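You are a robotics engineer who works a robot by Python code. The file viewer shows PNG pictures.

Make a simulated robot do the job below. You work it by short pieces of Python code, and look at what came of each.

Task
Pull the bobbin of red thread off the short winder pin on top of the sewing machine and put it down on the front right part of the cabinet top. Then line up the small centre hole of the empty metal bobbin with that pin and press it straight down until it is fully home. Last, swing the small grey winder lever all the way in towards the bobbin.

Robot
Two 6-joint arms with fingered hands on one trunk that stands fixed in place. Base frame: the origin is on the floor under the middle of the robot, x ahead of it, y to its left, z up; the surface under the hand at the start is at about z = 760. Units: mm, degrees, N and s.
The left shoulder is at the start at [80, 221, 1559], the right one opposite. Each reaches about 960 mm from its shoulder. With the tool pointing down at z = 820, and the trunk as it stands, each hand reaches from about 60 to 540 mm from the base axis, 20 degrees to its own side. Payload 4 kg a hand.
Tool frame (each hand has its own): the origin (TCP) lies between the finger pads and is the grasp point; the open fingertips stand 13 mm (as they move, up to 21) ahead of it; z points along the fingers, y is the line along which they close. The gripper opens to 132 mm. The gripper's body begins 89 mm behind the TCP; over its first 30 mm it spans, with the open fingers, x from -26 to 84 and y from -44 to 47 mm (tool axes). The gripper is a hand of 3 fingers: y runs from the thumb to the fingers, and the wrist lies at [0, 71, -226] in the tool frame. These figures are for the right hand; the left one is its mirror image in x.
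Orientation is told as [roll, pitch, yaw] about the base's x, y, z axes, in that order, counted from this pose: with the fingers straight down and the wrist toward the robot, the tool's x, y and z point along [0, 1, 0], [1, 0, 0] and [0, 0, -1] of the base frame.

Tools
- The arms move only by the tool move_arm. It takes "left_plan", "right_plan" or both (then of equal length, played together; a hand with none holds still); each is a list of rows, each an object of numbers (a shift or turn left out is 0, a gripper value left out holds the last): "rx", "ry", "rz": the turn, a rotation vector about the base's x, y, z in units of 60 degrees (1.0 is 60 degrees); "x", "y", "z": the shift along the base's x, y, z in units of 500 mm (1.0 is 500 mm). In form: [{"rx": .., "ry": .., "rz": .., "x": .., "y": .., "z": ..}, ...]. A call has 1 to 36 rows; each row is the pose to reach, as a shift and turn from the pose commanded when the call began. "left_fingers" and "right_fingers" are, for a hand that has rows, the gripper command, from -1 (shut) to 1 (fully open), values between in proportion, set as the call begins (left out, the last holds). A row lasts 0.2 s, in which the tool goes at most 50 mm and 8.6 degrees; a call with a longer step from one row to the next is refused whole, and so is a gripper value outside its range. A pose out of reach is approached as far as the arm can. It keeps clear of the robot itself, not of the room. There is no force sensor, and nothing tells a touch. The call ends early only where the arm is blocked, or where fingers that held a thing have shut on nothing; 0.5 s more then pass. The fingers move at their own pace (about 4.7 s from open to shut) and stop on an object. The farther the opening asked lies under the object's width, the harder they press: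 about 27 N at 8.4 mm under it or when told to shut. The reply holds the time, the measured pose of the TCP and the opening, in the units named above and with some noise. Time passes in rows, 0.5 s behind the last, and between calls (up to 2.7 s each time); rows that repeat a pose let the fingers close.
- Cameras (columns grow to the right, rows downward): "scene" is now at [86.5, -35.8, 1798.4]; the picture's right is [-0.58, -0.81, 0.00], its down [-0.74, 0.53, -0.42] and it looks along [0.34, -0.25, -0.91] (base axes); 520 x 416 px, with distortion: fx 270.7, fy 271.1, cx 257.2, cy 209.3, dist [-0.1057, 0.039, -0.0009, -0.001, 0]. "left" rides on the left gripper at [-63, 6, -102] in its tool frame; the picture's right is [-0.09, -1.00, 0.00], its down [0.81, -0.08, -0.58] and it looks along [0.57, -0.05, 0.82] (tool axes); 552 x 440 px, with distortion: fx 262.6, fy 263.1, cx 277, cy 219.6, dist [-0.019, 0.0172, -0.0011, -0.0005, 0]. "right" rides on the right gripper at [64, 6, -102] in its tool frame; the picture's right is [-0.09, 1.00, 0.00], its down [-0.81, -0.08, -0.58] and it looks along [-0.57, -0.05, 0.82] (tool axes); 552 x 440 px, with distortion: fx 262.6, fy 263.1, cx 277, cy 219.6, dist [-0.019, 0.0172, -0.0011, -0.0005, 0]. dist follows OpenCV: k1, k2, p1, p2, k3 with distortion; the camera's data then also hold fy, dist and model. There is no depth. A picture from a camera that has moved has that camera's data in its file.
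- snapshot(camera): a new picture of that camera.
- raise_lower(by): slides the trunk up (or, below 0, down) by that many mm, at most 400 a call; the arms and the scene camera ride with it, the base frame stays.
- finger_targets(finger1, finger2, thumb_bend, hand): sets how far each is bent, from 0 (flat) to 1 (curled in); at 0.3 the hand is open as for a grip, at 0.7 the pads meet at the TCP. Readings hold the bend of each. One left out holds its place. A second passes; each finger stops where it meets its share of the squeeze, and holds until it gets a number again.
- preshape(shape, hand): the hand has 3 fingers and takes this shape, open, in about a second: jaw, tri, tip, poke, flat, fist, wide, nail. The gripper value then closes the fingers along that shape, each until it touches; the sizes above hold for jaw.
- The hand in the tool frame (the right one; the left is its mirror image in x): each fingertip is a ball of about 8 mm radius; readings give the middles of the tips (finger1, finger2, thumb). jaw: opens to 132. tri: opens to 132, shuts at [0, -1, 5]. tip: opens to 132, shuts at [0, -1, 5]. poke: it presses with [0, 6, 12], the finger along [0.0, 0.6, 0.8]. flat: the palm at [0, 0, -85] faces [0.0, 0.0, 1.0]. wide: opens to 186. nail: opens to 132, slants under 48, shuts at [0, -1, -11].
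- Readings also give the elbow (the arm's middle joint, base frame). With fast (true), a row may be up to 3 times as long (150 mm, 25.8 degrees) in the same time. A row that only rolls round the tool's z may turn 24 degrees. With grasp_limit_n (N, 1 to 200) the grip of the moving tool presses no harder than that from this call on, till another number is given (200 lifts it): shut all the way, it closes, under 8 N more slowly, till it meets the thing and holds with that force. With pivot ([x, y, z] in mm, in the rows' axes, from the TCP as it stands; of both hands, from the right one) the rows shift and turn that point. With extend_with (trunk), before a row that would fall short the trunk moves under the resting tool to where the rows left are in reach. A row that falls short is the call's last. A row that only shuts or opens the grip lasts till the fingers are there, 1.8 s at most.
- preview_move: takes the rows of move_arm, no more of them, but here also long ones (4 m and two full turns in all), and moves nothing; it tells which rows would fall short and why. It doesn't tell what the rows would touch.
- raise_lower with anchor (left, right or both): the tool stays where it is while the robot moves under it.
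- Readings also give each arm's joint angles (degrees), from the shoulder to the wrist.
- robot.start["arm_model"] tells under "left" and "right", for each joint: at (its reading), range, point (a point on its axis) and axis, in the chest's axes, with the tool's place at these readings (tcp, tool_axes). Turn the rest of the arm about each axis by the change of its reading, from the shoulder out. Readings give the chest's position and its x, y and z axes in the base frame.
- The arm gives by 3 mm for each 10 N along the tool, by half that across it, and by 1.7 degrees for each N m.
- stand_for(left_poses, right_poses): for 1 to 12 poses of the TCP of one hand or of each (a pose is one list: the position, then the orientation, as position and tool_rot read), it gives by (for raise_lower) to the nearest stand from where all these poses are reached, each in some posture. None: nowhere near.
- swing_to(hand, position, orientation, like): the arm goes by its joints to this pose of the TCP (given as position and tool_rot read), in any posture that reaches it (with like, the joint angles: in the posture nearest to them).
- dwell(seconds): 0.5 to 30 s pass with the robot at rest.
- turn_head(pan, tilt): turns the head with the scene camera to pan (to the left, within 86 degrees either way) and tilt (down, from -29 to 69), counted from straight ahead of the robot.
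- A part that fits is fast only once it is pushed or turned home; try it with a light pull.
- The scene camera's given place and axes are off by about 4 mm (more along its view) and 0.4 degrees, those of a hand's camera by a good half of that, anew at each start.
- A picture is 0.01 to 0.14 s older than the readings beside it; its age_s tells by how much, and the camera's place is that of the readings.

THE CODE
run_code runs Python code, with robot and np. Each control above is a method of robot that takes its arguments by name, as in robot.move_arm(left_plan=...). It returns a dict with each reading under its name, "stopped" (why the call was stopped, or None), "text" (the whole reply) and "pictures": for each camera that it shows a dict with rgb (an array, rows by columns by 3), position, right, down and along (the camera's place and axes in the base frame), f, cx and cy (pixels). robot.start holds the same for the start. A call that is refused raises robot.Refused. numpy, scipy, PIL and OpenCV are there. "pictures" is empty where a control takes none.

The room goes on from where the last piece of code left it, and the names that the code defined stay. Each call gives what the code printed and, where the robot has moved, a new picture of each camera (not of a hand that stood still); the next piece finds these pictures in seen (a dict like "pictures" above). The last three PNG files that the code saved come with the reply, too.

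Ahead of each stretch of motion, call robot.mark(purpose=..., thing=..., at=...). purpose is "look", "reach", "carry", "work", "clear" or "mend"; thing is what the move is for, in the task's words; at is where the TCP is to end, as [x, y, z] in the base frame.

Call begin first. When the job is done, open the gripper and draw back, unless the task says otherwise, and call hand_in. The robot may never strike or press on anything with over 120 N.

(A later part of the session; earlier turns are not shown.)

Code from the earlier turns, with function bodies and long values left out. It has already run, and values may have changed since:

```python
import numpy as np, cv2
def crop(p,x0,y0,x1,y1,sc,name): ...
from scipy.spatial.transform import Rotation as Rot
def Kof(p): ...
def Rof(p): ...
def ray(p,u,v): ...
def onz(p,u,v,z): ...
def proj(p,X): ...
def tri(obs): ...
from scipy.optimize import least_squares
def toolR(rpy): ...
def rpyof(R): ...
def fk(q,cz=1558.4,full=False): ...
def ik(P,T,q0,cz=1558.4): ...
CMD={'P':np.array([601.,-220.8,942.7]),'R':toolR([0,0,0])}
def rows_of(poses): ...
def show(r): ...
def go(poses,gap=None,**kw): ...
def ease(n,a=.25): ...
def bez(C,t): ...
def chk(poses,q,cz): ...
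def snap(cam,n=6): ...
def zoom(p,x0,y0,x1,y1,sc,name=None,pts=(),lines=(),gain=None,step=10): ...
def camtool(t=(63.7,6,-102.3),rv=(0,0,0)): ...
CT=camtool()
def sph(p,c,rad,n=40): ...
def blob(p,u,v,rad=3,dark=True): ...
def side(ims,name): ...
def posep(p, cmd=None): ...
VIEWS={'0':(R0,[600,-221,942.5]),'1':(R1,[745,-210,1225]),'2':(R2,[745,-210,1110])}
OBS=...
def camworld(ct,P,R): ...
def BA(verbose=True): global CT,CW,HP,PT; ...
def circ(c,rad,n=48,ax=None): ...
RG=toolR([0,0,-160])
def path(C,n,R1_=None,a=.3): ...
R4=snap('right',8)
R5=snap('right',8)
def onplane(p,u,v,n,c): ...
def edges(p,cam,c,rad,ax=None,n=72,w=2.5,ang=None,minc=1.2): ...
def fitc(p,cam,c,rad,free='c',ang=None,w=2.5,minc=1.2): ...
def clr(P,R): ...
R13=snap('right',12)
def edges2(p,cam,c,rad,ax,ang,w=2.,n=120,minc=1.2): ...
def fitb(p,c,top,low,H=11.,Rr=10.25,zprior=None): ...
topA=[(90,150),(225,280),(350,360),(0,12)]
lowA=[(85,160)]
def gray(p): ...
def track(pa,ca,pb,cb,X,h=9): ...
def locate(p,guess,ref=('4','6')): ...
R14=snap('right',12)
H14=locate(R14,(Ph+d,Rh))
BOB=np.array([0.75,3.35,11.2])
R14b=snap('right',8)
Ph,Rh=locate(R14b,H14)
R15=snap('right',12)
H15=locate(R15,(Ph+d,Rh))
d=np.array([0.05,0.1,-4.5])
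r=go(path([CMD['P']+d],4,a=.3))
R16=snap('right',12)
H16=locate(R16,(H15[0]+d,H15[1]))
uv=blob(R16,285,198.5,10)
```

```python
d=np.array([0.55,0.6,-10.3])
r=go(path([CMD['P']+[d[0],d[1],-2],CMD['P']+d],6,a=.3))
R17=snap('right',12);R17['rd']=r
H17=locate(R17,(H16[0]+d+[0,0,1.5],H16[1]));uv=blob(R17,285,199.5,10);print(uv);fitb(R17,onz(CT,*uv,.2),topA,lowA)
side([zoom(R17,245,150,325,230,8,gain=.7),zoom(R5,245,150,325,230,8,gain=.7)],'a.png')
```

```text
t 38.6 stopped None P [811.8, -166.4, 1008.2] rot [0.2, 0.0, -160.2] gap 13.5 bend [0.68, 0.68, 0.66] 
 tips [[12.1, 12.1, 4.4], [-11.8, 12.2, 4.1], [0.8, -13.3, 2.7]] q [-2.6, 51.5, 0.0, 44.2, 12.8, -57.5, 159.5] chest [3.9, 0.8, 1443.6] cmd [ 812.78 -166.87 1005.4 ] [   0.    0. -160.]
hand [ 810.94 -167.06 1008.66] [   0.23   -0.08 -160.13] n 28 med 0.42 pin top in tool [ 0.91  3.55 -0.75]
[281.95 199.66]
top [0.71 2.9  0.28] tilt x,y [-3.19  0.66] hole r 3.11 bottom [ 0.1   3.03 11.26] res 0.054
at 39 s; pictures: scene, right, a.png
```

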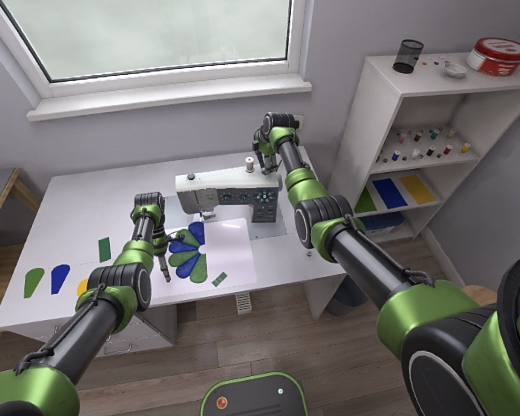

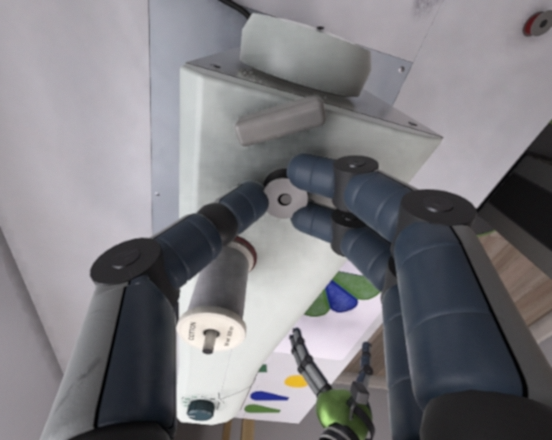

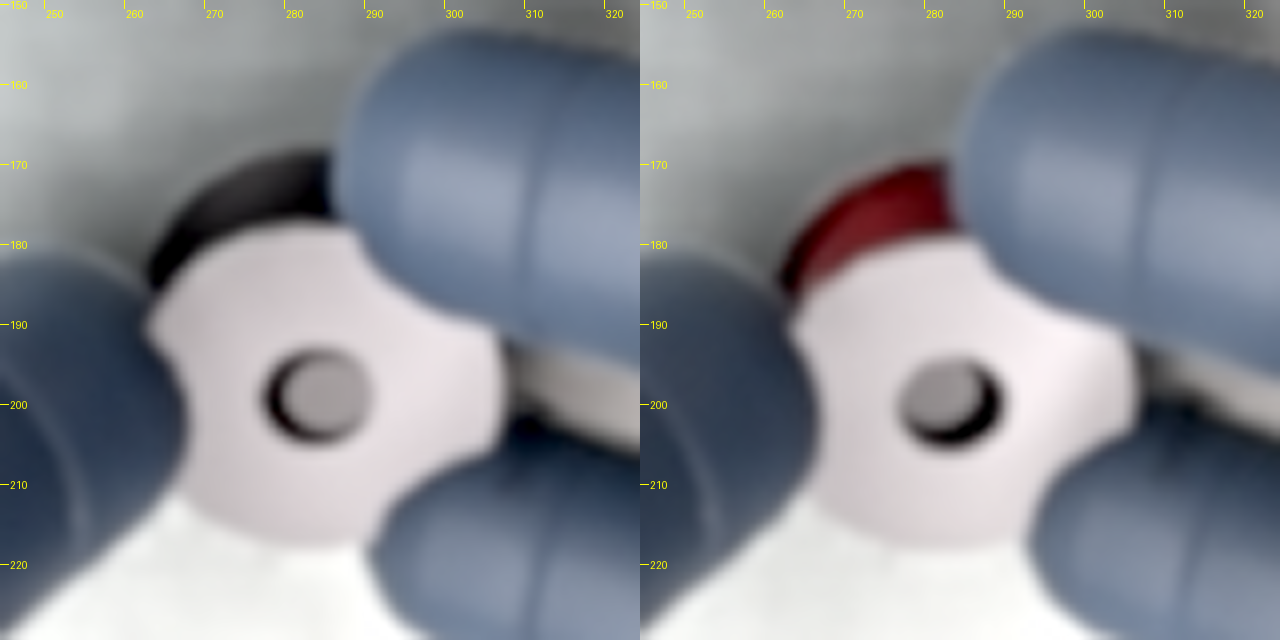

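```python
robot.mark(purpose='work',thing='empty metal bobbin',at=[810.6,-167.3,1010.4])
d=np.array([-.3,-.15,3.7])
r=go(path([CMD['P']+d],3,a=.3))
R18=snap('right',12);R18['rd']=r
H18=locate(R18,(H17[0]+[0,0,1.5],H16[1]));fitb(R18,onz(CT,284.5,199,.2),topA,lowA)
def rel(p,H):
    c=camworld(CT,*H);uv=proj(c,PT['red'])[0];z=(H[1].T@(PT['red']-H[0]))[2]
    b=fitc(p,CT,onz(CT,*uv,z),3.1,free='r');print('hole px',proj(CT,b[0])[0],'home px',uv,'diff',proj(CT,b[0])[0]-uv)
rel(R4,HP['4']);rel(R5,HP['5']);rel(R17,H17);rel(R18,H18)
side([zoom(R17,255,160,315,225,8,gain=.7),zoom(R18,255,160,315,225,8,gain=.7),zoom(R4,255,160,315,225,8,gain=.7)],'a.png')
```

```text
t 39.5 stopped None P [811.1, -166.6, 1010.8] rot [0.2, 0.0, -160.3] gap 13.4 bend [0.68, 0.68, 0.66] 
 tips [[12.1, 12.1, 4.4], [-11.8, 12.2, 4.1], [0.8, -13.3, 2.7]] q [-2.7, 51.2, 0.0, 45.1, 12.7, -58.1, 159.8] chest [5.3, 0.7, 1444.2] cmd [ 812.48 -167.02 1009.1 ] [   0.    0. -160.]
hand [ 810.55 -167.03 1010.44] [   0.18   -0.13 -160.18] n 28 med 0.53 pin top in tool [1.07 3.19 1.03]
top [0.62 2.79 0.86] tilt x,y [-3.35  0.16] hole r 3.05 bottom [-0.03  2.82 11.85] res 0.039
hole px [281.39 199.  ] home px [281.35 199.07] diff [ 0.04 -0.06]
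hole px [283.34 200.03] home px [281.36 198.84] diff [1.98 1.19]
hole px [284.45 199.19] home px [285.76 199.64] diff [-1.3  -0.45]
hole px [284.14 198.61] home px [284.8  197.35] diff [-0.66  1.26]
at 40 s; pictures: scene, a.png
```

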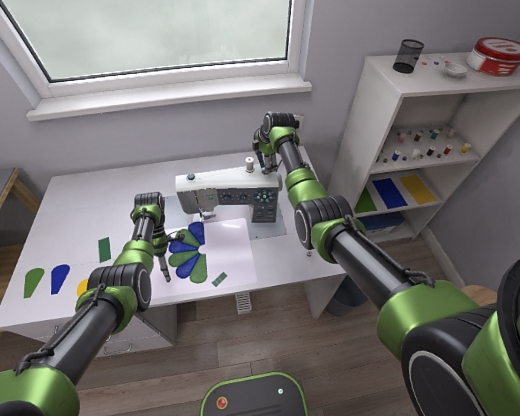

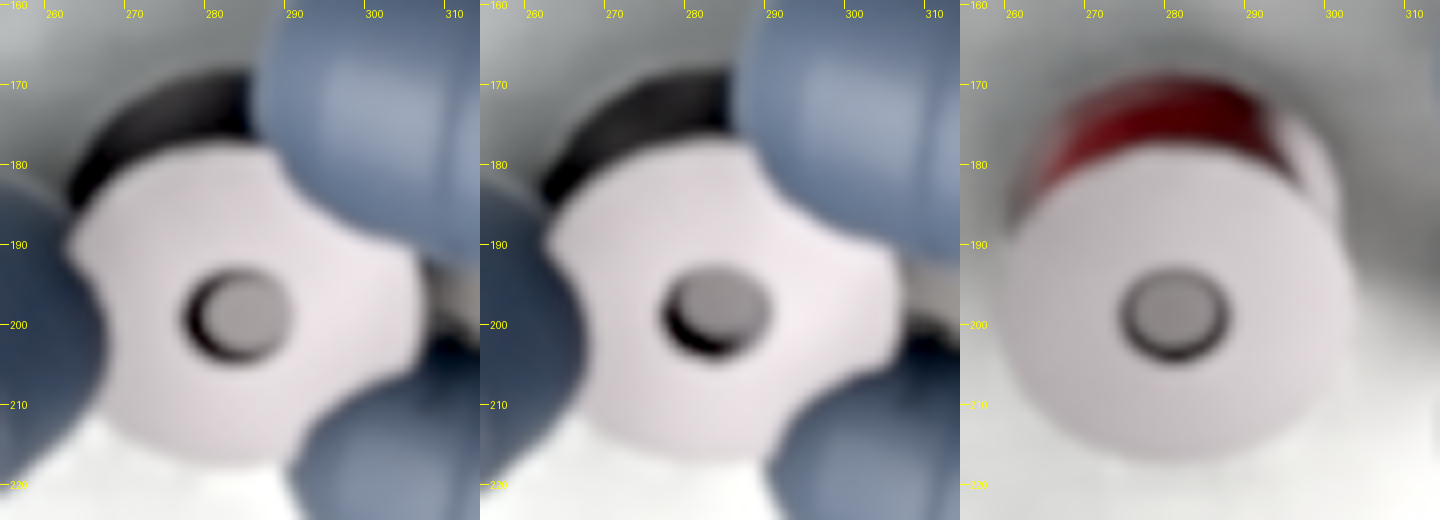

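```python
r=go(path([CMD['P']+[0,0,-1.0]],1))
robot.mark(purpose='clear',thing='empty metal bobbin',at=[810.6,-167.1,1009.5])
r=go([(CMD['P'],CMD['R'])],gap=30)
R19=snap('right',12);R19['rd']=r
H19=locate(R19,(H18[0]+[0,0,-1],H18[1]));fitb(R19,onz(CT,284.5,199,.2),topA,lowA);rel(R19,H19)
print(fitc(R19,CT,onz(CT,284.5,199,.2),10.25))
side([zoom(R19,235,150,335,235,8,gain=.7),zoom(R4,235,150,335,235,8,gain=.7)],'a.png')
```

```text
t 40.1 stopped None P [811.3, -167.1, 1009.3] rot [0.2, 0.0, -160.3] gap 13.4 bend [0.68, 0.68, 0.66] 
 tips [[12.1, 12.1, 4.4], [-11.8, 12.2, 4.1], [0.8, -13.3, 2.7]] q [-2.6, 51.1, 0.0, 45.1, 12.7, -58.0, 159.7] chest [5.4, 0.7, 1444.2] cmd [ 812.48 -167.02 1008.1 ] [   0.    0. -160.]
t 41.2 stopped None P [811.2, -167.2, 1009.3] rot [0.2, 0.0, -160.3] gap 30.4 bend [0.61, 0.61, 0.61] 
 tips [[12.2, 22.2, 4.7], [-11.8, 21.7, 5.4], [0.0, -23.4, 4.6]] q [-2.6, 51.1, 0.0, 45.2, 12.7, -58.0, 159.7] chest [5.3, 0.7, 1444.2] cmd [ 812.48 -167.02 1008.1 ] [   0.    0. -160.]
hand [ 810.19 -167.31 1009.33] [   0.18   -0.11 -160.17] n 28 med 0.65 pin top in tool [ 0.93  2.76 -0.08]
top [0.42 2.34 1.06] tilt x,y [-3.09  0.36] hole r 3.15 bottom [-0.17  2.41 12.04] res 0.044
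hole px [283.13 198.87] home px [283.94 198.98] diff [-0.81 -0.11]
(array([ 1.37,  2.33, -0.51]), 10.25, 65, 0.077)
at 41 s; pictures: scene, right, a.png
```

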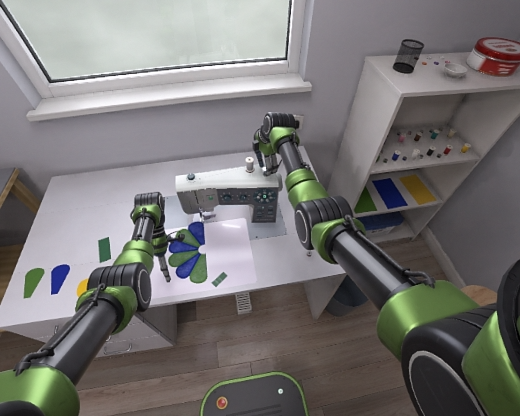

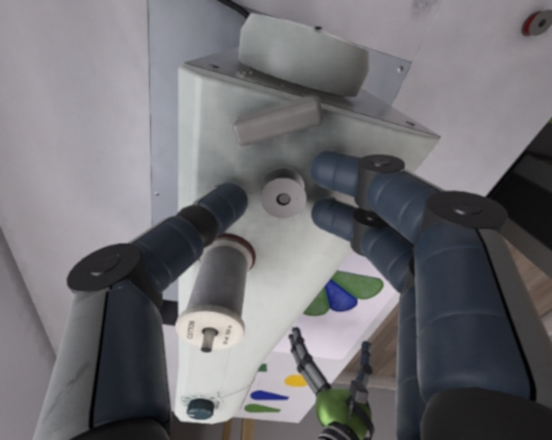

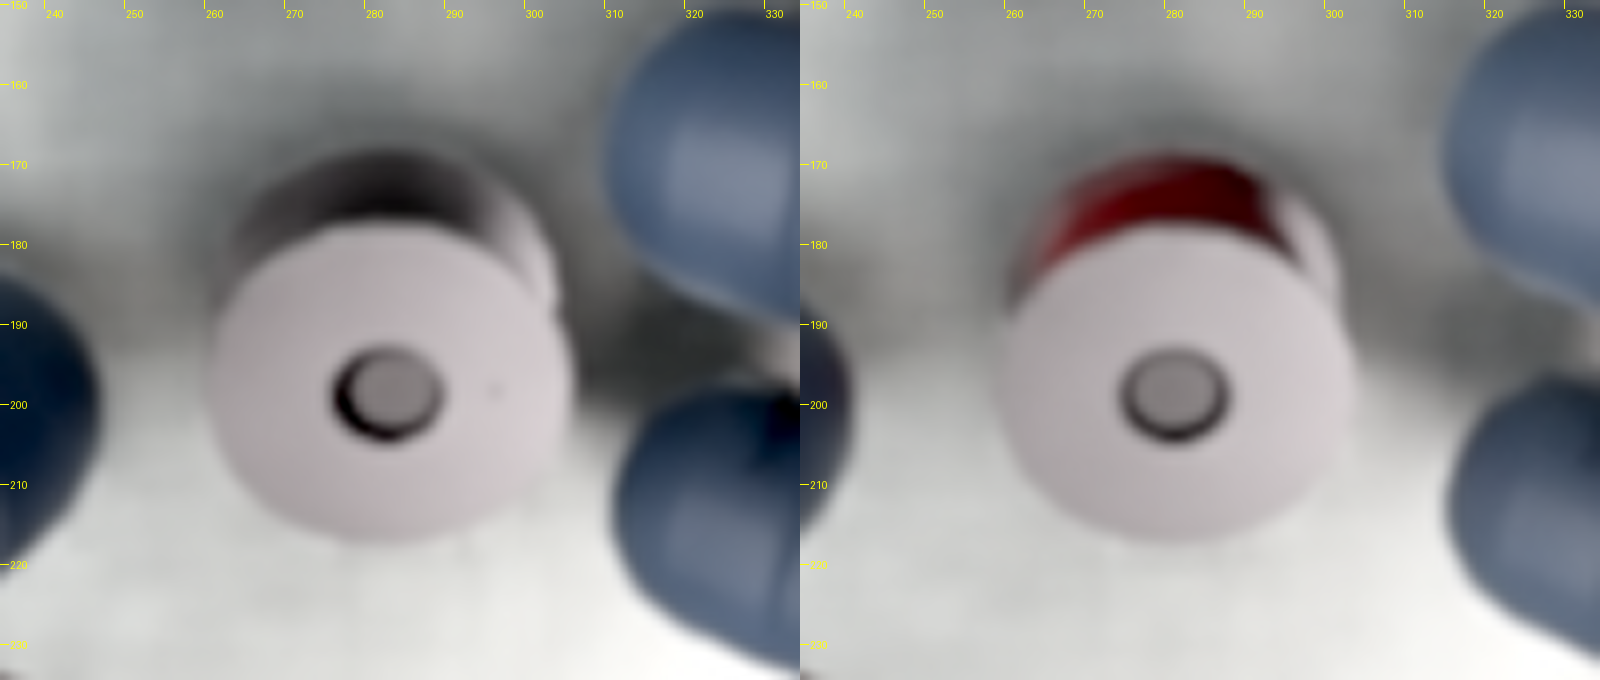

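```python
robot.mark(purpose='work',thing='empty metal bobbin',at=[810.4,-167.3,1013])
Pg=CMD['P']+[0,0,1.7]
r=go([(Pg,RG)]*4,gap=0,grasp_limit_n=1.5)
R20=snap('right',10);R20['rd']=r
H20=locate(R20,(H19[0]+[0,0,1.7],H19[1]));rel(R20,H20)
side([zoom(R20,235,150,335,235,8,gain=.7),zoom(R18,235,150,335,235,8,gain=.7)],'a.png')
```

```text
t 42.6 stopped None P [809.1, -166.9, 1009.7] rot [0.2, 0.0, -160.3] gap 13.2 bend [0.67, 0.67, 0.65] 
 tips [[11.9, 13.2, 5.6], [-11.8, 13.5, 5.6], [0.2, -15.9, 3.5]] q [-2.7, 51.1, 0.0, 45.4, 12.7, -58.3, 159.8] chest [5.3, 0.6, 1444.2] cmd [ 812.48 -167.02 1009.8 ] [   0.    0. -160.]
hand [ 809.87 -166.77 1010.5 ] [   0.17   -0.15 -160.18] n 28 med 0.54 pin top in tool [1.54 2.64 1.09]
hole px [282.03 197.29] home px [283.49 196.48] diff [-1.45  0.81]
at 43 s; pictures: scene, right, a.png
```

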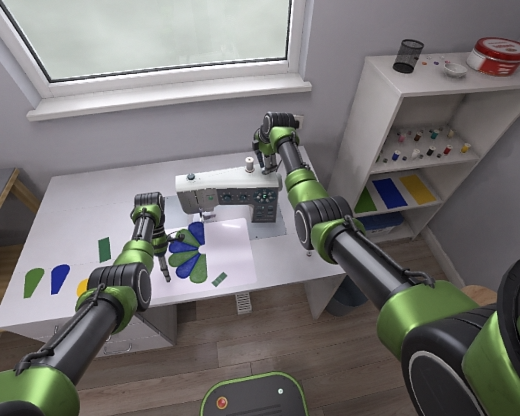

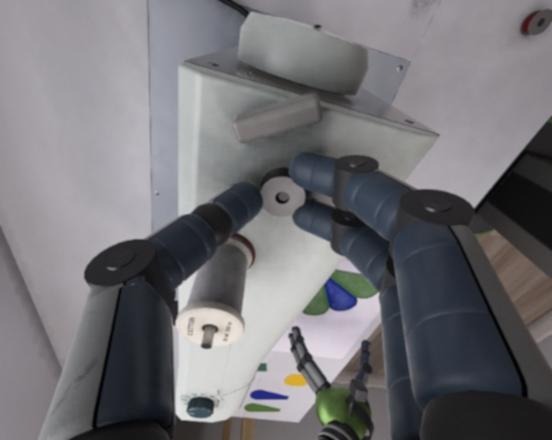

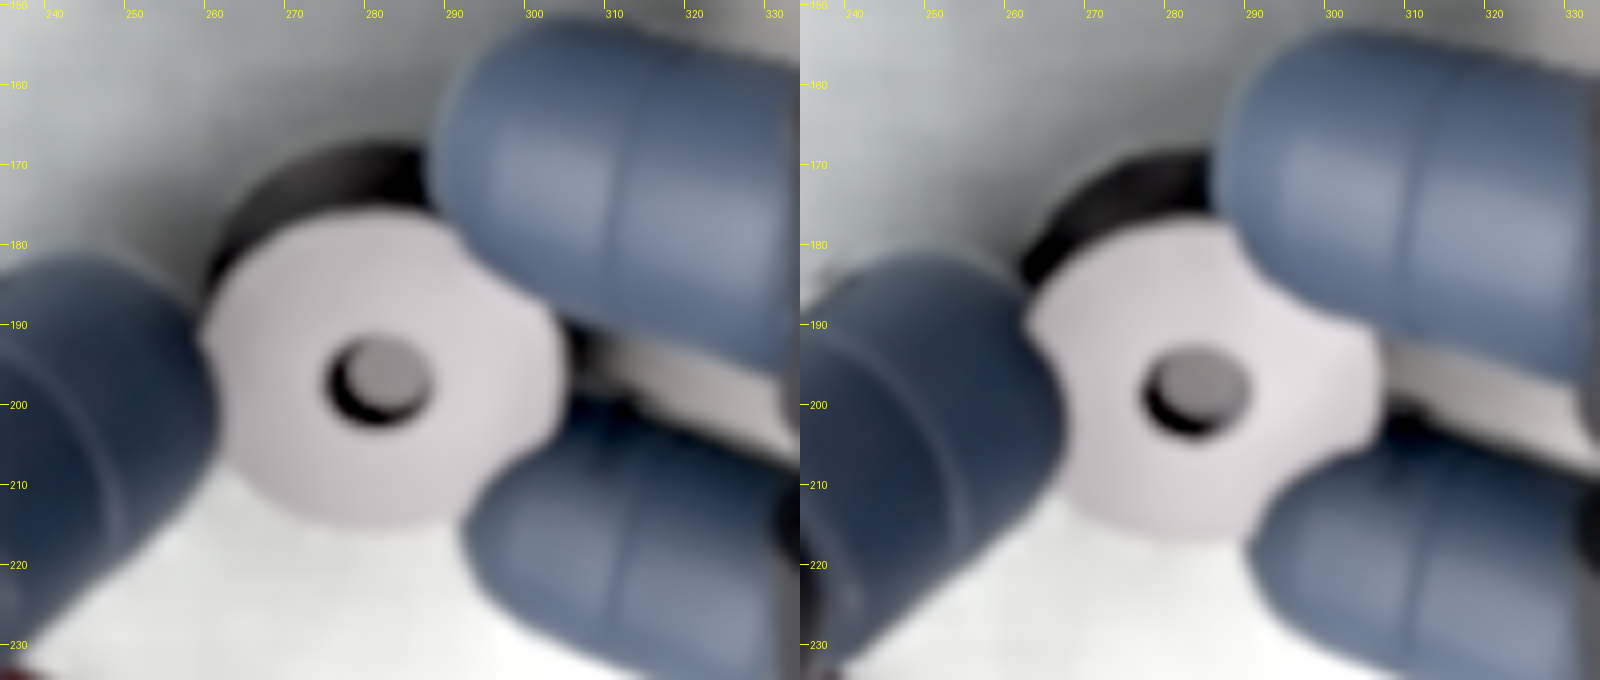

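```python
r=go(path([CMD['P']+[0,0,3.2]],3))
R21=snap('right',10);R21['rd']=r
H21=locate(R21,(H20[0]+[0,0,3],H20[1]))
print(blob(R21,282,197,10),proj(camworld(CT,*H21),PT['red']))
side([zoom(R20,235,150,335,235,8,gain=.7),zoom(R21,235,150,335,235,8,gain=.7)],'a.png')
```

```text
t 43.7 stopped None P [809.8, -167.2, 1014.3] rot [0.2, 0.0, -160.3] gap 11.8 bend [0.67, 0.67, 0.66] 
 tips [[11.9, 13.2, 5.6], [-11.8, 13.5, 5.6], [0.2, -15.9, 3.5]] q [-2.7, 51.0, 0.0, 46.2, 12.6, -58.9, 160.0] chest [5.3, 0.7, 1444.2] cmd [ 812.48 -167.02 1013.  ] [   0.    0. -160.]
hand [ 809.89 -166.92 1014.75] [   0.17   -0.08 -160.16] n 28 med 0.44 pin top in tool [1.38 2.6  5.34]
[281.13 197.55] [[283.22 192.1 ]]
at 44 s; pictures: scene, right, a.png
```

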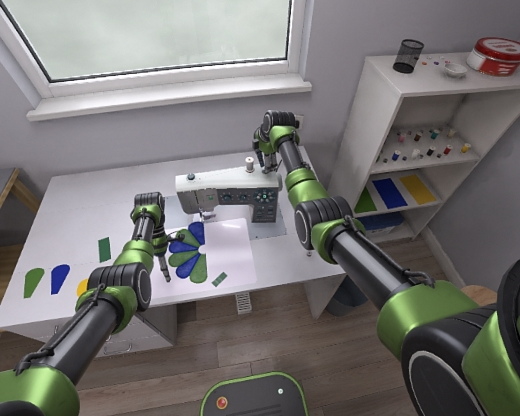

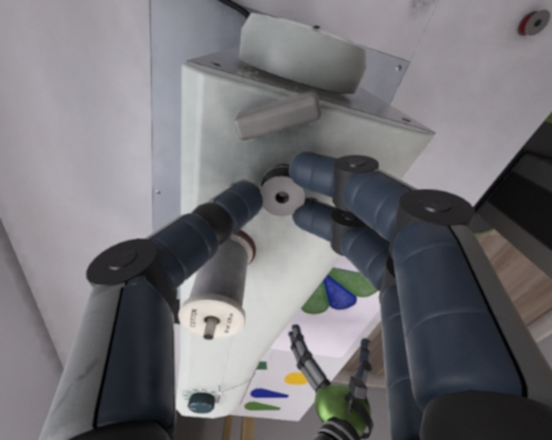

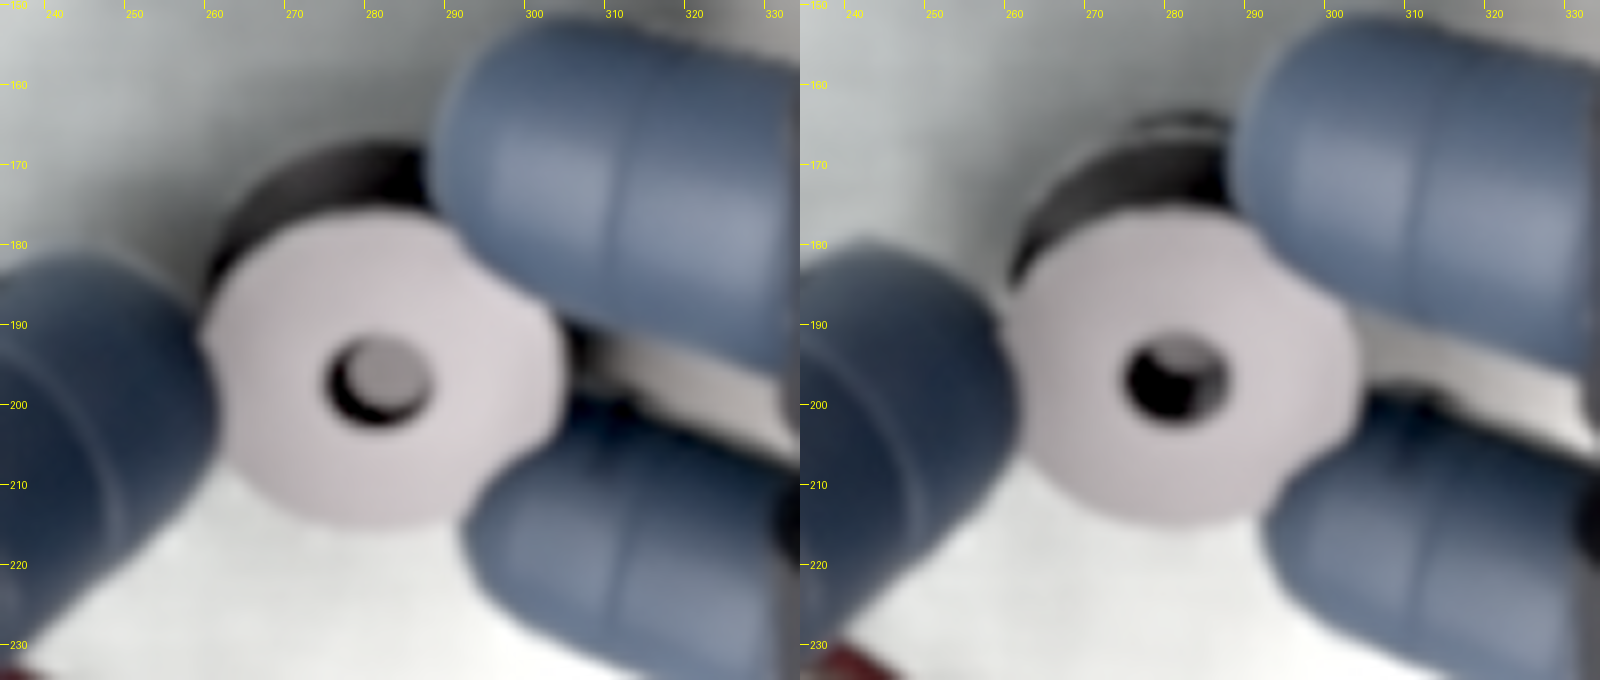

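```python
robot.mark(purpose='work',thing='empty metal bobbin',at=[810.2,-167,1033])
r=go(path([CMD['P']+[0,0,19]],6,a=.45),gap=0,grasp_limit_n=20)
R22=snap('right',12);R22['rd']=r
H22=locate(R22,(H21[0]+[0,0,19],H21[1]));uv=blob(R22,284,198,10);print(uv)
x,b,E=fitb(R22,onz(CT,*uv,.2),topA,lowA);fitb(R22,onz(CT,*uv,.2),topA,lowA,zprior=.5)
side([zoom(R22,235,130,335,240,8,gain=.7),zoom(R13,235,130,335,240,8,gain=.7)],'a.png')
```

```text
t 45.1 stopped None P [810.4, -166.3, 1033.2] rot [0.2, 0.0, -160.3] gap 13.3 bend [0.68, 0.68, 0.66] 
 tips [[11.1, 12.1, 6.5], [-11.5, 11.5, 5.2], [0.0, -13.9, 1.5]] q [-2.7, 51.4, 0.0, 48.6, 12.2, -61.7, 160.7] chest [5.4, 0.8, 1444.2] cmd [ 812.48 -167.02 1032.  ] [   0.    0. -160.]
hand [ 810.47 -166.8  1033.43] [   0.17   -0.12 -160.19] n 28 med 0.27 pin top in tool [ 1.24  3.15 24.02]
[284.78 198.33]
top [0.71 3.26 0.88] tilt x,y [-2.84 -3.16] hole r 3.03 bottom [ 0.17  2.65 11.85] res 0.047
top [0.91 3.26 0.52] tilt x,y [-2.6  -2.71] hole r 3.02 bottom [ 0.41  2.74 11.5 ] res 0.048
at 45 s; pictures: scene, right, a.png
```

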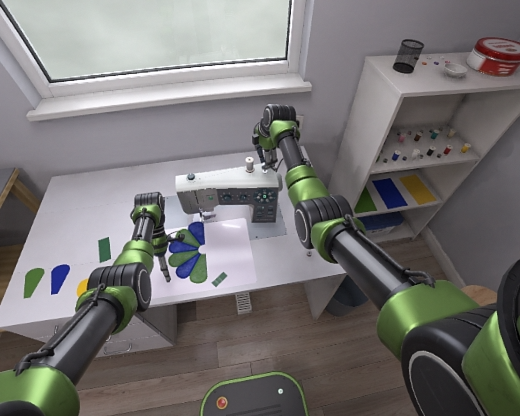

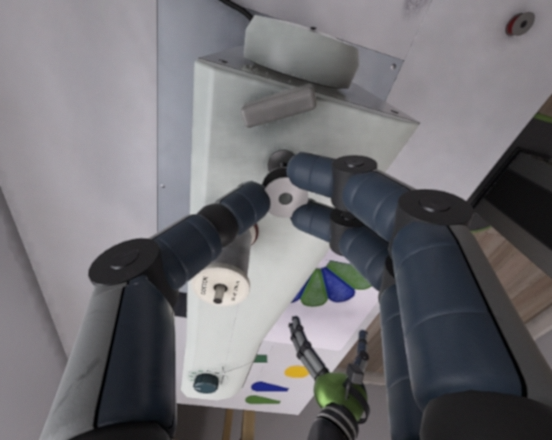

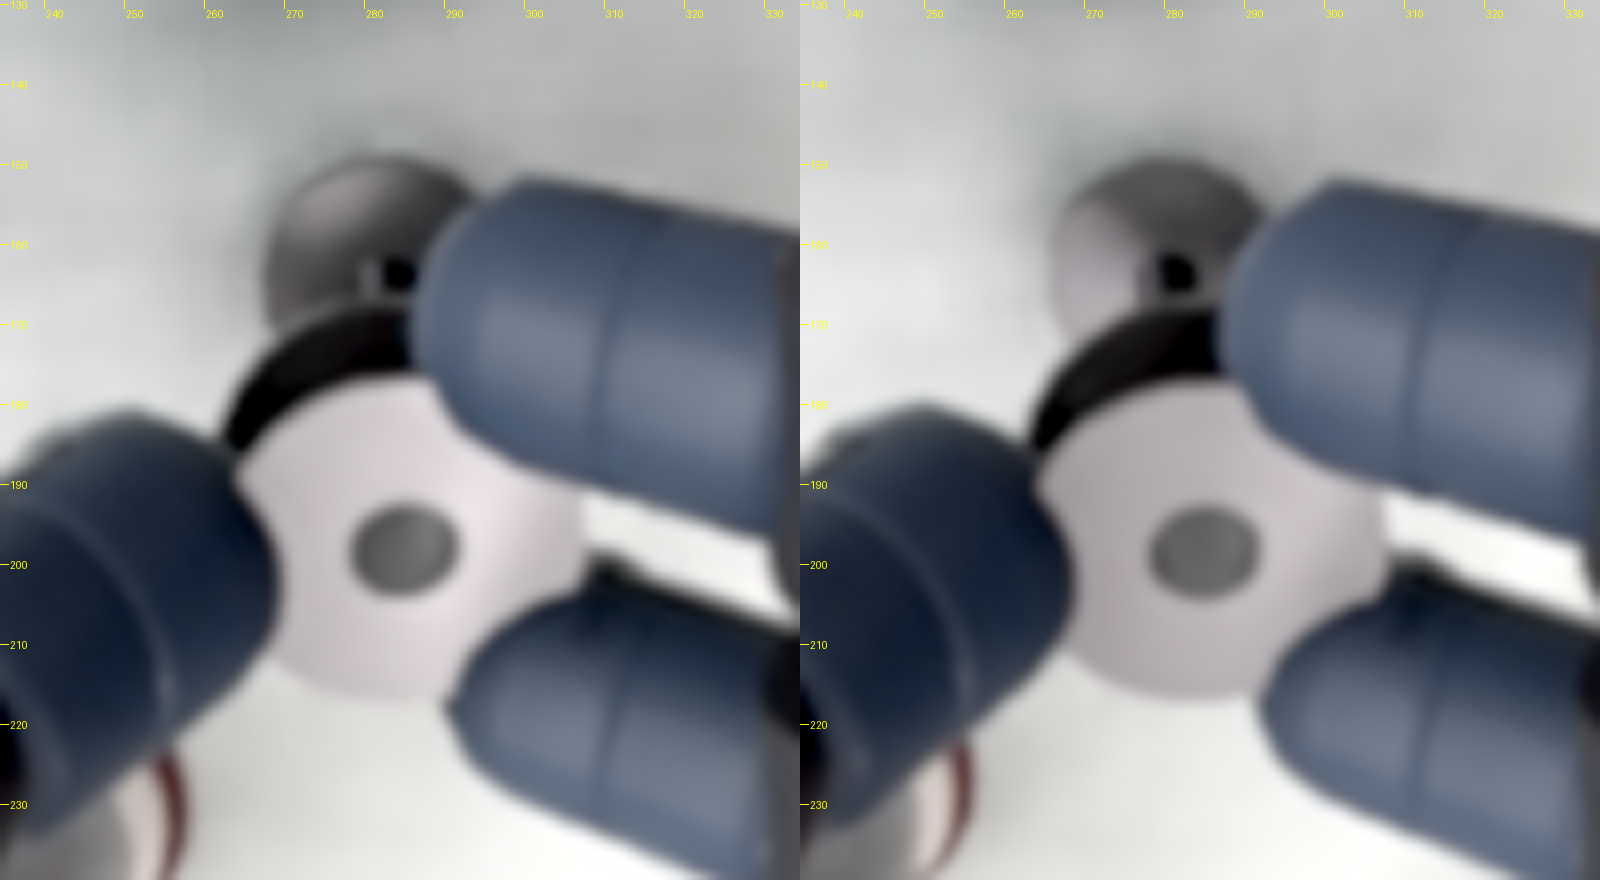

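```python
BOB=np.array([0.6,2.8,11.4]);Rx=Rot.from_rotvec([-2.3,0,0],degrees=True).as_matrix()
Ph,Rh=H22;Rn=Rh@Rx;d=PT['red']+[0,0,1.5]-(Ph+Rn@BOB);print(d)
robot.mark(purpose='carry',thing='empty metal bobbin',at=(Ph+d).round(1).tolist())
RP=RG@Rx
r=go(path([CMD['P']+d],5,RP,a=.45))
R23=snap('right',12);R23['rd']=r
H23=locate(R23,(Ph+d,Rn));fitb(R23,onz(CT,284.8,198.3,.2),topA,lowA,zprior=.3)
print('to go',PT['red']-(H23[0]+H23[1]@BOB))
zoom(R23,235,130,335,240,8,'a.png',gain=.7)
```

```text
[  0.3   -0.61 -11.24]
t 46.5 stopped None P [811.4, -167.6, 1022.6] rot [-0.1, -2.0, -160.2] gap 13.2 bend [0.68, 0.68, 0.66] 
 tips [[11.1, 12.1, 6.5], [-11.5, 11.5, 5.2], [0.0, -13.9, 1.5]] q [-2.7, 53.5, 0.0, 43.2, 12.2, -60.3, 160.3] chest [5.4, 0.7, 1444.2] cmd [ 812.79 -167.63 1020.76] [   0.    -2.3 -160. ]
hand [ 810.98 -167.49 1022.75] [  -0.16   -2.02 -160.18] n 28 med 0.62 pin top in tool [ 0.53  2.97 13.45]
top [1.04 3.22 0.34] tilt x,y [-1.96 -1.81] hole r 2.98 bottom [ 0.66  2.87 11.33] res 0.047
to go [-0.25 -0.01 -2.04]
at 47 s; pictures: scene, right, a.png
```

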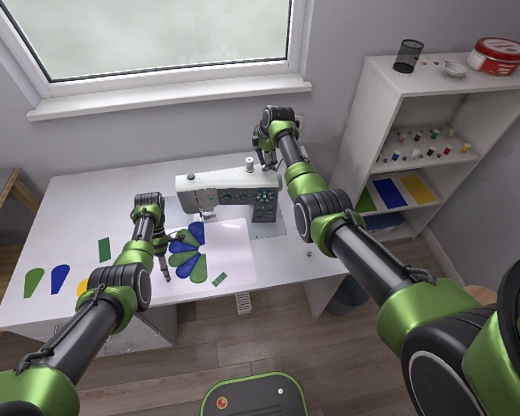

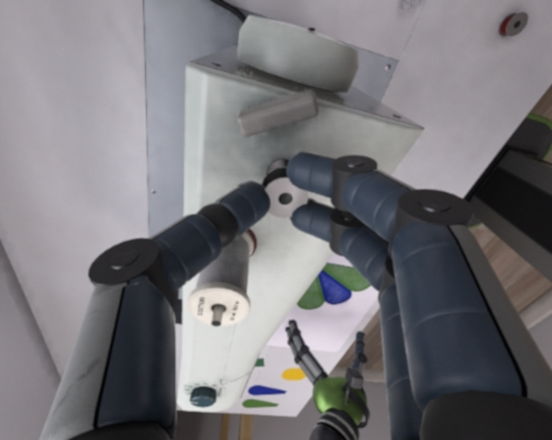

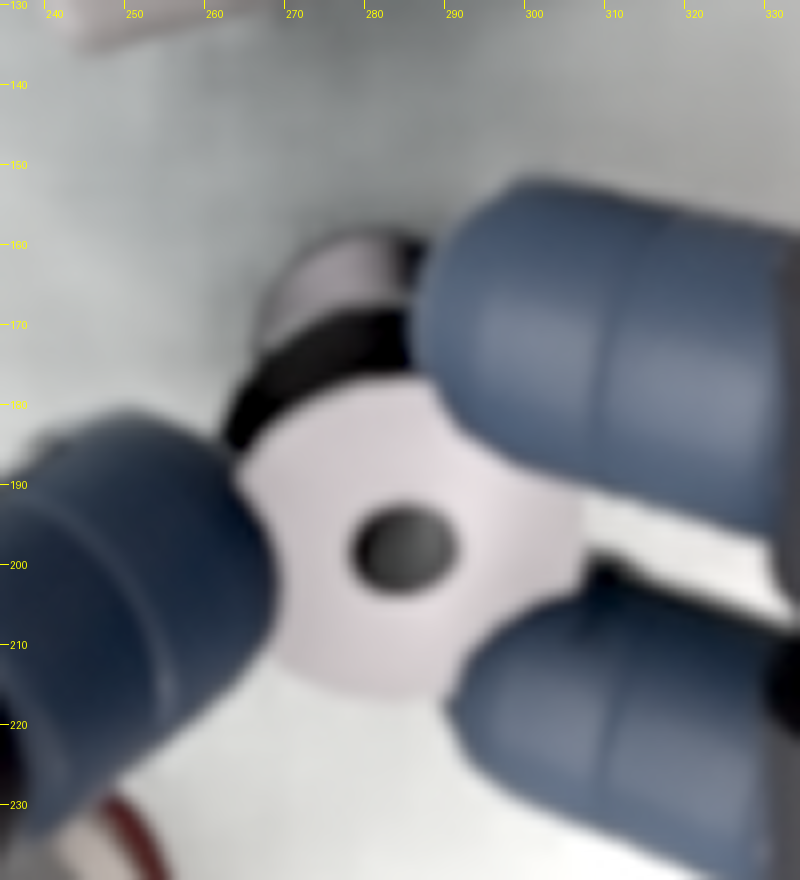

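```python
robot.mark(purpose='work',thing='empty metal bobbin',at=[810.8,-167.5,1009])
Pa=CMD['P'].copy()
r=go([(Pa+[-.1,0,-z],RP) for z in(1,2.3,3.8,5.8,8,10.2,11.8,12.6)])
R24=snap('right',12);R24['rd']=r
H24=locate(R24,(H23[0]+[0,0,-12.6],H23[1]));fitb(R24,onz(CT,284.8,198.3,.2),topA,lowA,zprior=.3);rel(R24,H24)
side([zoom(R24,245,150,325,230,8,gain=.7),zoom(R17,245,150,325,230,8,gain=.7)],'a.png')
```

```text
t 48.6 stopped None P [811.1, -167.7, 1008.2] rot [-0.1, -2.0, -160.2] gap 11.3 bend [0.68, 0.68, 0.66] 
 tips [[11.1, 12.1, 6.5], [-11.5, 11.5, 5.2], [-0.5, -12.6, 3.7]] q [-2.7, 53.6, 0.0, 40.8, 12.4, -58.1, 159.8] chest [5.3, 0.8, 1444.2] cmd [ 812.69 -167.63 1008.16] [   0.    -2.3 -160. ]
hand [ 810.84 -167.52 1009.77] [  -0.16   -2.06 -160.18] n 28 med 0.51 pin top in tool [0.51 3.28 0.47]
top [1.16 2.88 0.39] tilt x,y [-2.61 -0.24] hole r 3.11 bottom [ 0.66  2.83 11.38] res 0.056
hole px [284.38 198.17] home px [285.14 199.06] diff [-0.76 -0.89]
at 49 s; pictures: scene, right, a.png
```

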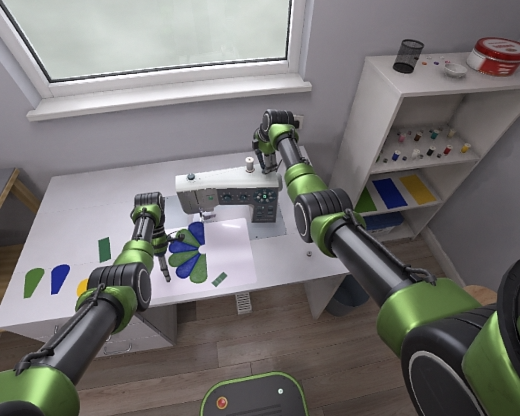

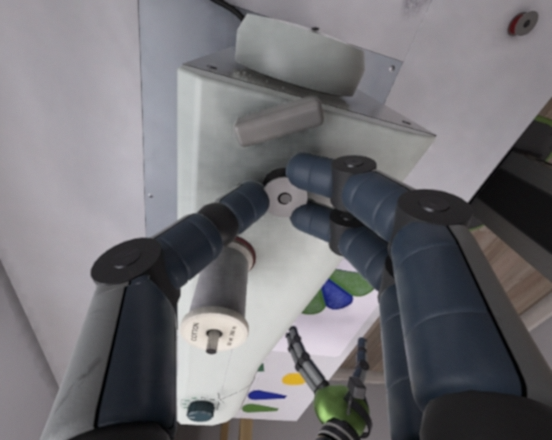

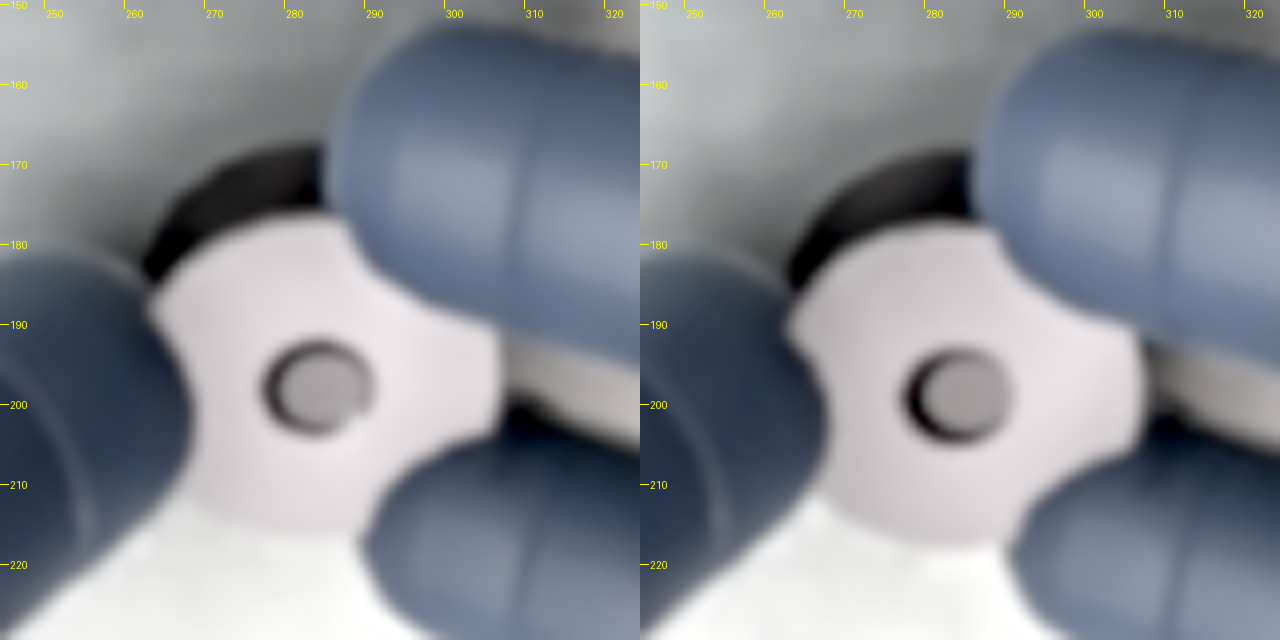

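```python
Pseat=CMD['P'].copy()
r=go([(Pseat+[0,0,-z],RP) for z in(1.5,3.5,5.5,6.5)])
R25=snap('right',12);R25['rd']=r
H25=locate(R25,(H24[0]+[0,0,-1.3],H24[1]));fitb(R25,onz(CT,284.5,199,.2),topA,lowA);rel(R25,H25)
side([zoom(R25,225,140,345,240,6,gain=.7),zoom(R24,225,140,345,240,6,gain=.7)],'a.png')
```

```text
t 49.7 stopped None P [810.2, -167.9, 1008.5] rot [0.0, -1.8, -160.1] gap 11.4 bend [0.68, 0.68, 0.66] 
 tips [[11.1, 12.1, 6.5], [-11.5, 11.5, 5.2], [-0.5, -12.6, 3.7]] q [-2.7, 54.0, 0.0, 39.7, 12.5, -57.2, 159.6] chest [1.7, 0.8, 1443.5] cmd [ 812.69 -167.63 1001.66] [   0.    -2.3 -160. ]
hand [ 810.97 -167.51 1008.6 ] [  -0.07   -1.82 -160.18] n 28 med 0.54 pin top in tool [ 0.47  3.45 -0.71]
top [0.78 3.08 0.08] tilt x,y [-2.52  0.03] hole r 3.14 bottom [ 0.29  3.09 11.07] res 0.064
hole px [284.86 199.32] home px [285.59 200.46] diff [-0.74 -1.15]
at 50 s; pictures: scene, a.png
```

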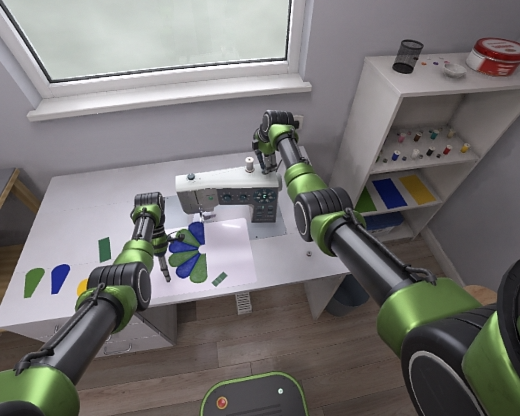

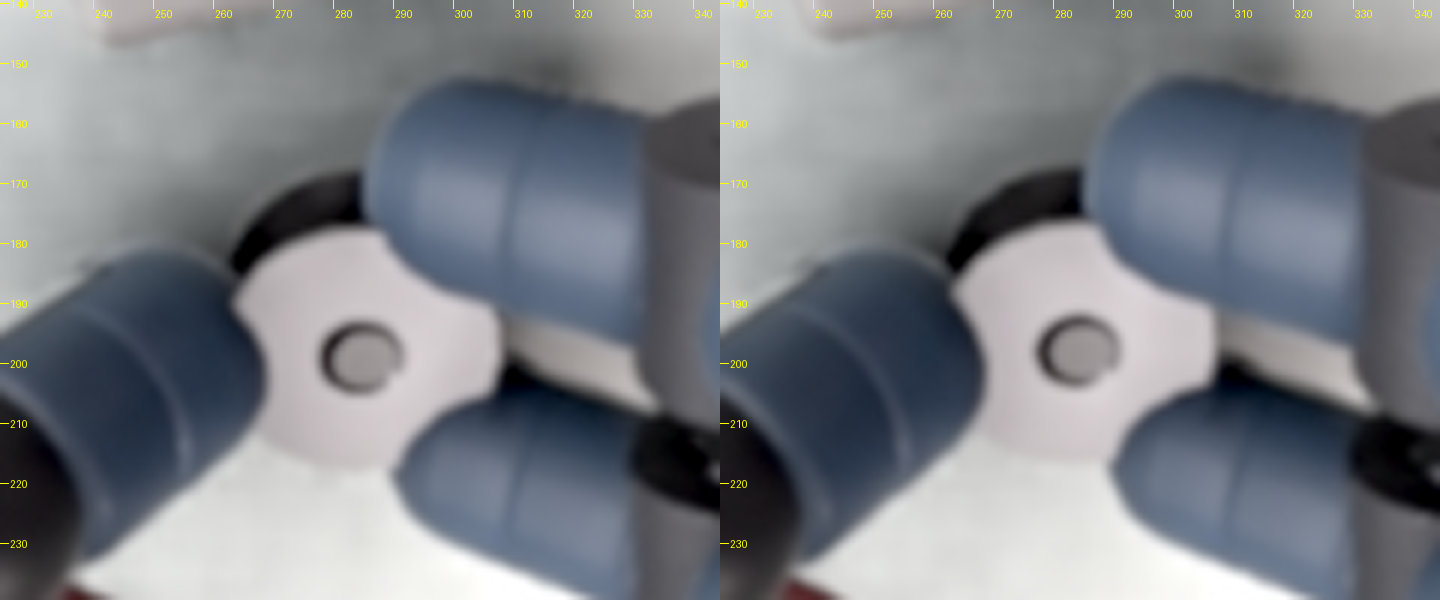

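```python
r=go([(Pseat+[0,0,-z],RP) for z in(4.5,2,.6)],gap=0,grasp_limit_n=1.2)
R26=snap('right',12);R26['rd']=r
H26=locate(R26,(H24[0]+[0,0,-.5],H24[1]));rel(R26,H26)
side([zoom(R26,225,140,345,240,6,gain=.7),zoom(R24,225,140,345,240,6,gain=.7)],'a.png')
```

```text
t 50.9 stopped None P [812.0, -169.1, 1009.8] rot [-0.2, -2.1, -160.1] gap 12.3 bend [0.67, 0.67, 0.66] 
 tips [[11.3, 12.9, 5.4], [-11.8, 12.3, 5.1], [0.3, -14.5, 4.5]] q [-2.7, 53.9, 0.0, 40.2, 12.5, -57.8, 159.7] chest [5.3, -0.3, 1444.0] cmd [ 812.69 -167.63 1007.56] [   0.    -2.3 -160. ]
hand [ 810.92 -167.69 1009.54] [  -0.18   -2.08 -160.15] n 28 med 0.54 pin top in tool [0.32 3.31 0.24]
hole px [284.37 198.67] home px [285.25 199.68] diff [-0.87 -1.01]
at 51 s; pictures: scene, a.png
```

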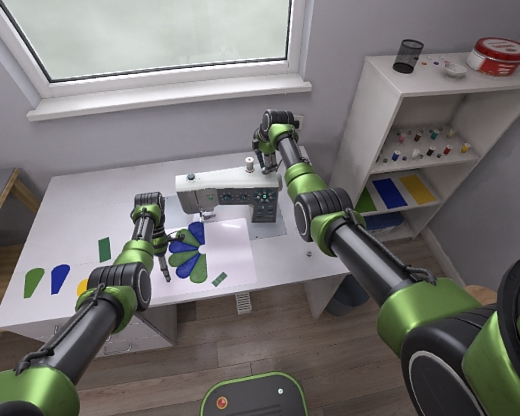

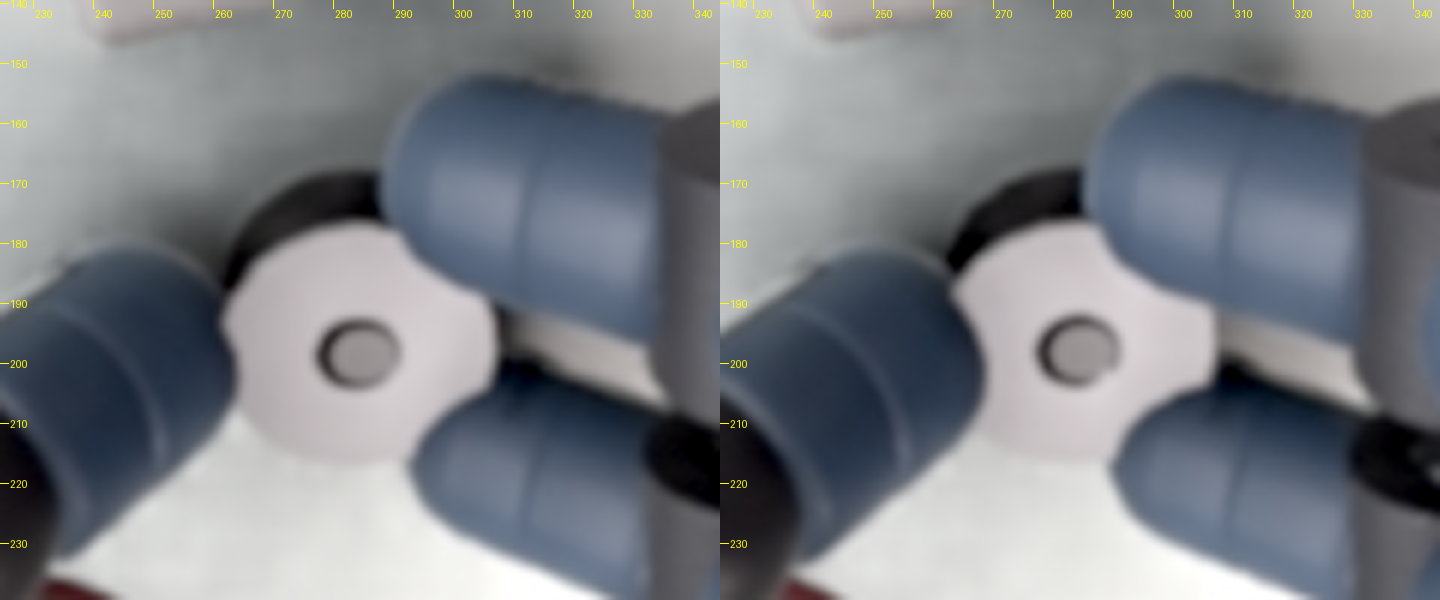

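```python
r=go([(Pseat+[0,0,z],RP) for z in(.4,1.3)])
R27=snap('right',12);R27['rd']=r
H27=locate(R27,(H26[0]+[0,0,1.5],H26[1]));rel(R27,H27)
side([zoom(R26,225,140,345,240,6,gain=.7),zoom(R27,225,140,345,240,6,gain=.7)],'a.png')
```

```text
t 51.7 stopped None P [810.8, -167.6, 1009.4] rot [-0.1, -2.0, -160.2] gap 12.2 bend [0.67, 0.66, 0.65] 
 tips [[11.9, 13.1, 6.3], [-12.2, 13.7, 5.1], [0.0, -16.6, 3.4]] q [-2.6, 53.5, 0.0, 41.0, 12.5, -58.2, 159.8] chest [4.5, 0.9, 1443.6] cmd [ 812.69 -167.63 1009.46] [   0.    -2.3 -160. ]
hand [ 810.8  -167.91 1010.35] [  -0.15   -2.   -160.17] n 28 med 0.63 pin top in tool [0.16 3.09 1.04]
hole px [283.96 198.1 ] home px [284.75 199.09] diff [-0.79 -0.99]
at 52 s; pictures: scene, a.png
```

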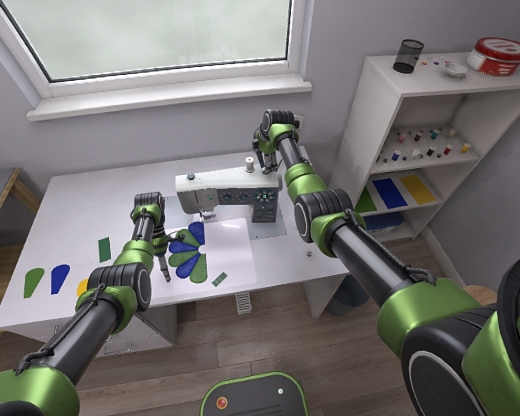

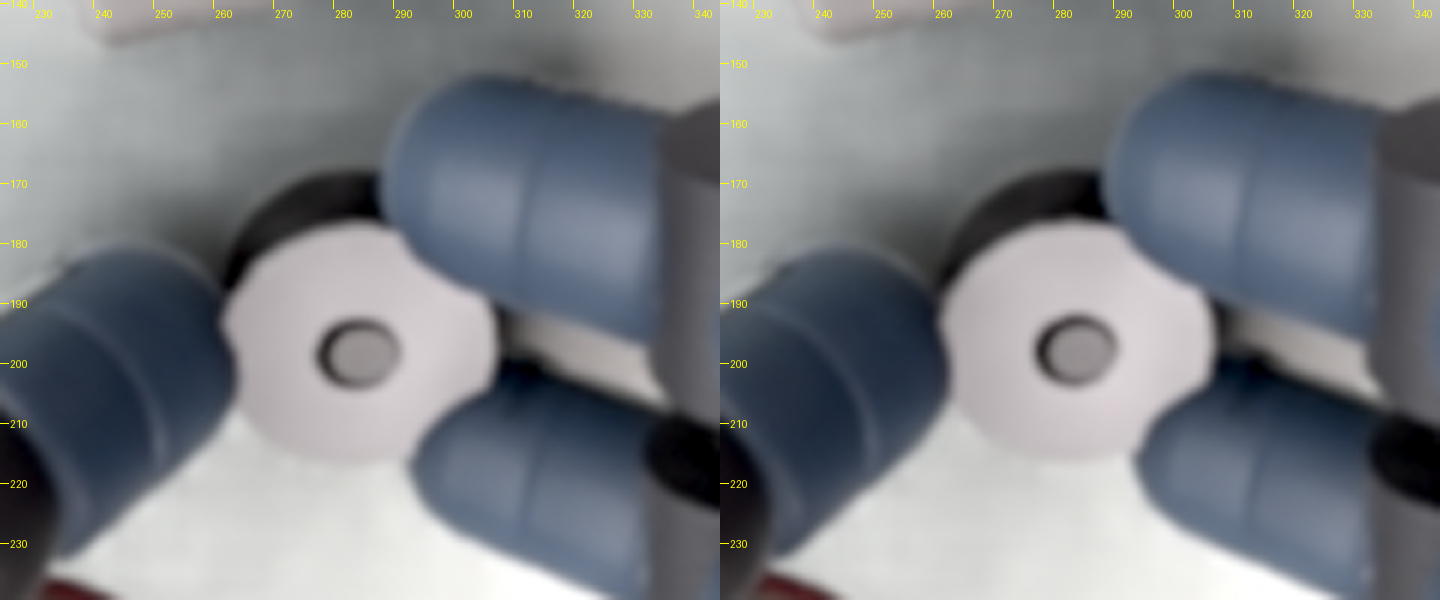

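```python
robot.mark(purpose='clear',thing='empty metal bobbin',at=[810.8,-167.8,1011])
r=go([(CMD['P'],CMD['R'])],gap=30)
R28=snap('right',12);R28['rd']=r
H28=locate(R28,H27);rel(R28,H28);fitb(R28,onz(CT,284,198,1),topA,lowA)
side([zoom(R28,250,160,320,225,7,gain=.7),zoom(R19,250,160,320,225,7,gain=.7),zoom(R4,250,160,320,225,7,gain=.7)],'a.png')
zoom(R28,205,75,345,235,7,'b.png',gain=.8)
```

```text
t 52.8 stopped None P [810.9, -167.8, 1009.5] rot [-0.1, -2.0, -160.2] gap 29.4 bend [0.61, 0.61, 0.61] 
 tips [[12.4, 23.3, 6.4], [-12.1, 23.3, 5.9], [-0.1, -23.8, 3.4]] q [-2.6, 53.5, 0.0, 41.1, 12.5, -58.2, 159.8] chest [4.6, 0.7, 1443.6] cmd [ 812.69 -167.63 1009.46] [   0.    -2.3 -160. ]
hand [ 810.93 -168.18 1010.52] [  -0.15   -1.99 -160.18] n 28 med 0.5 pin top in tool [-0.14  3.12  1.22]
hole px [283.88 198.71] home px [284.84 199.46] diff [-0.96 -0.75]
top [-0.25  2.61  2.33] tilt x,y [-2.07 -1.32] hole r 3.15 bottom [-0.65  2.36 13.32] res 0.043
at 53 s; pictures: scene, right, a.png, b.png
```

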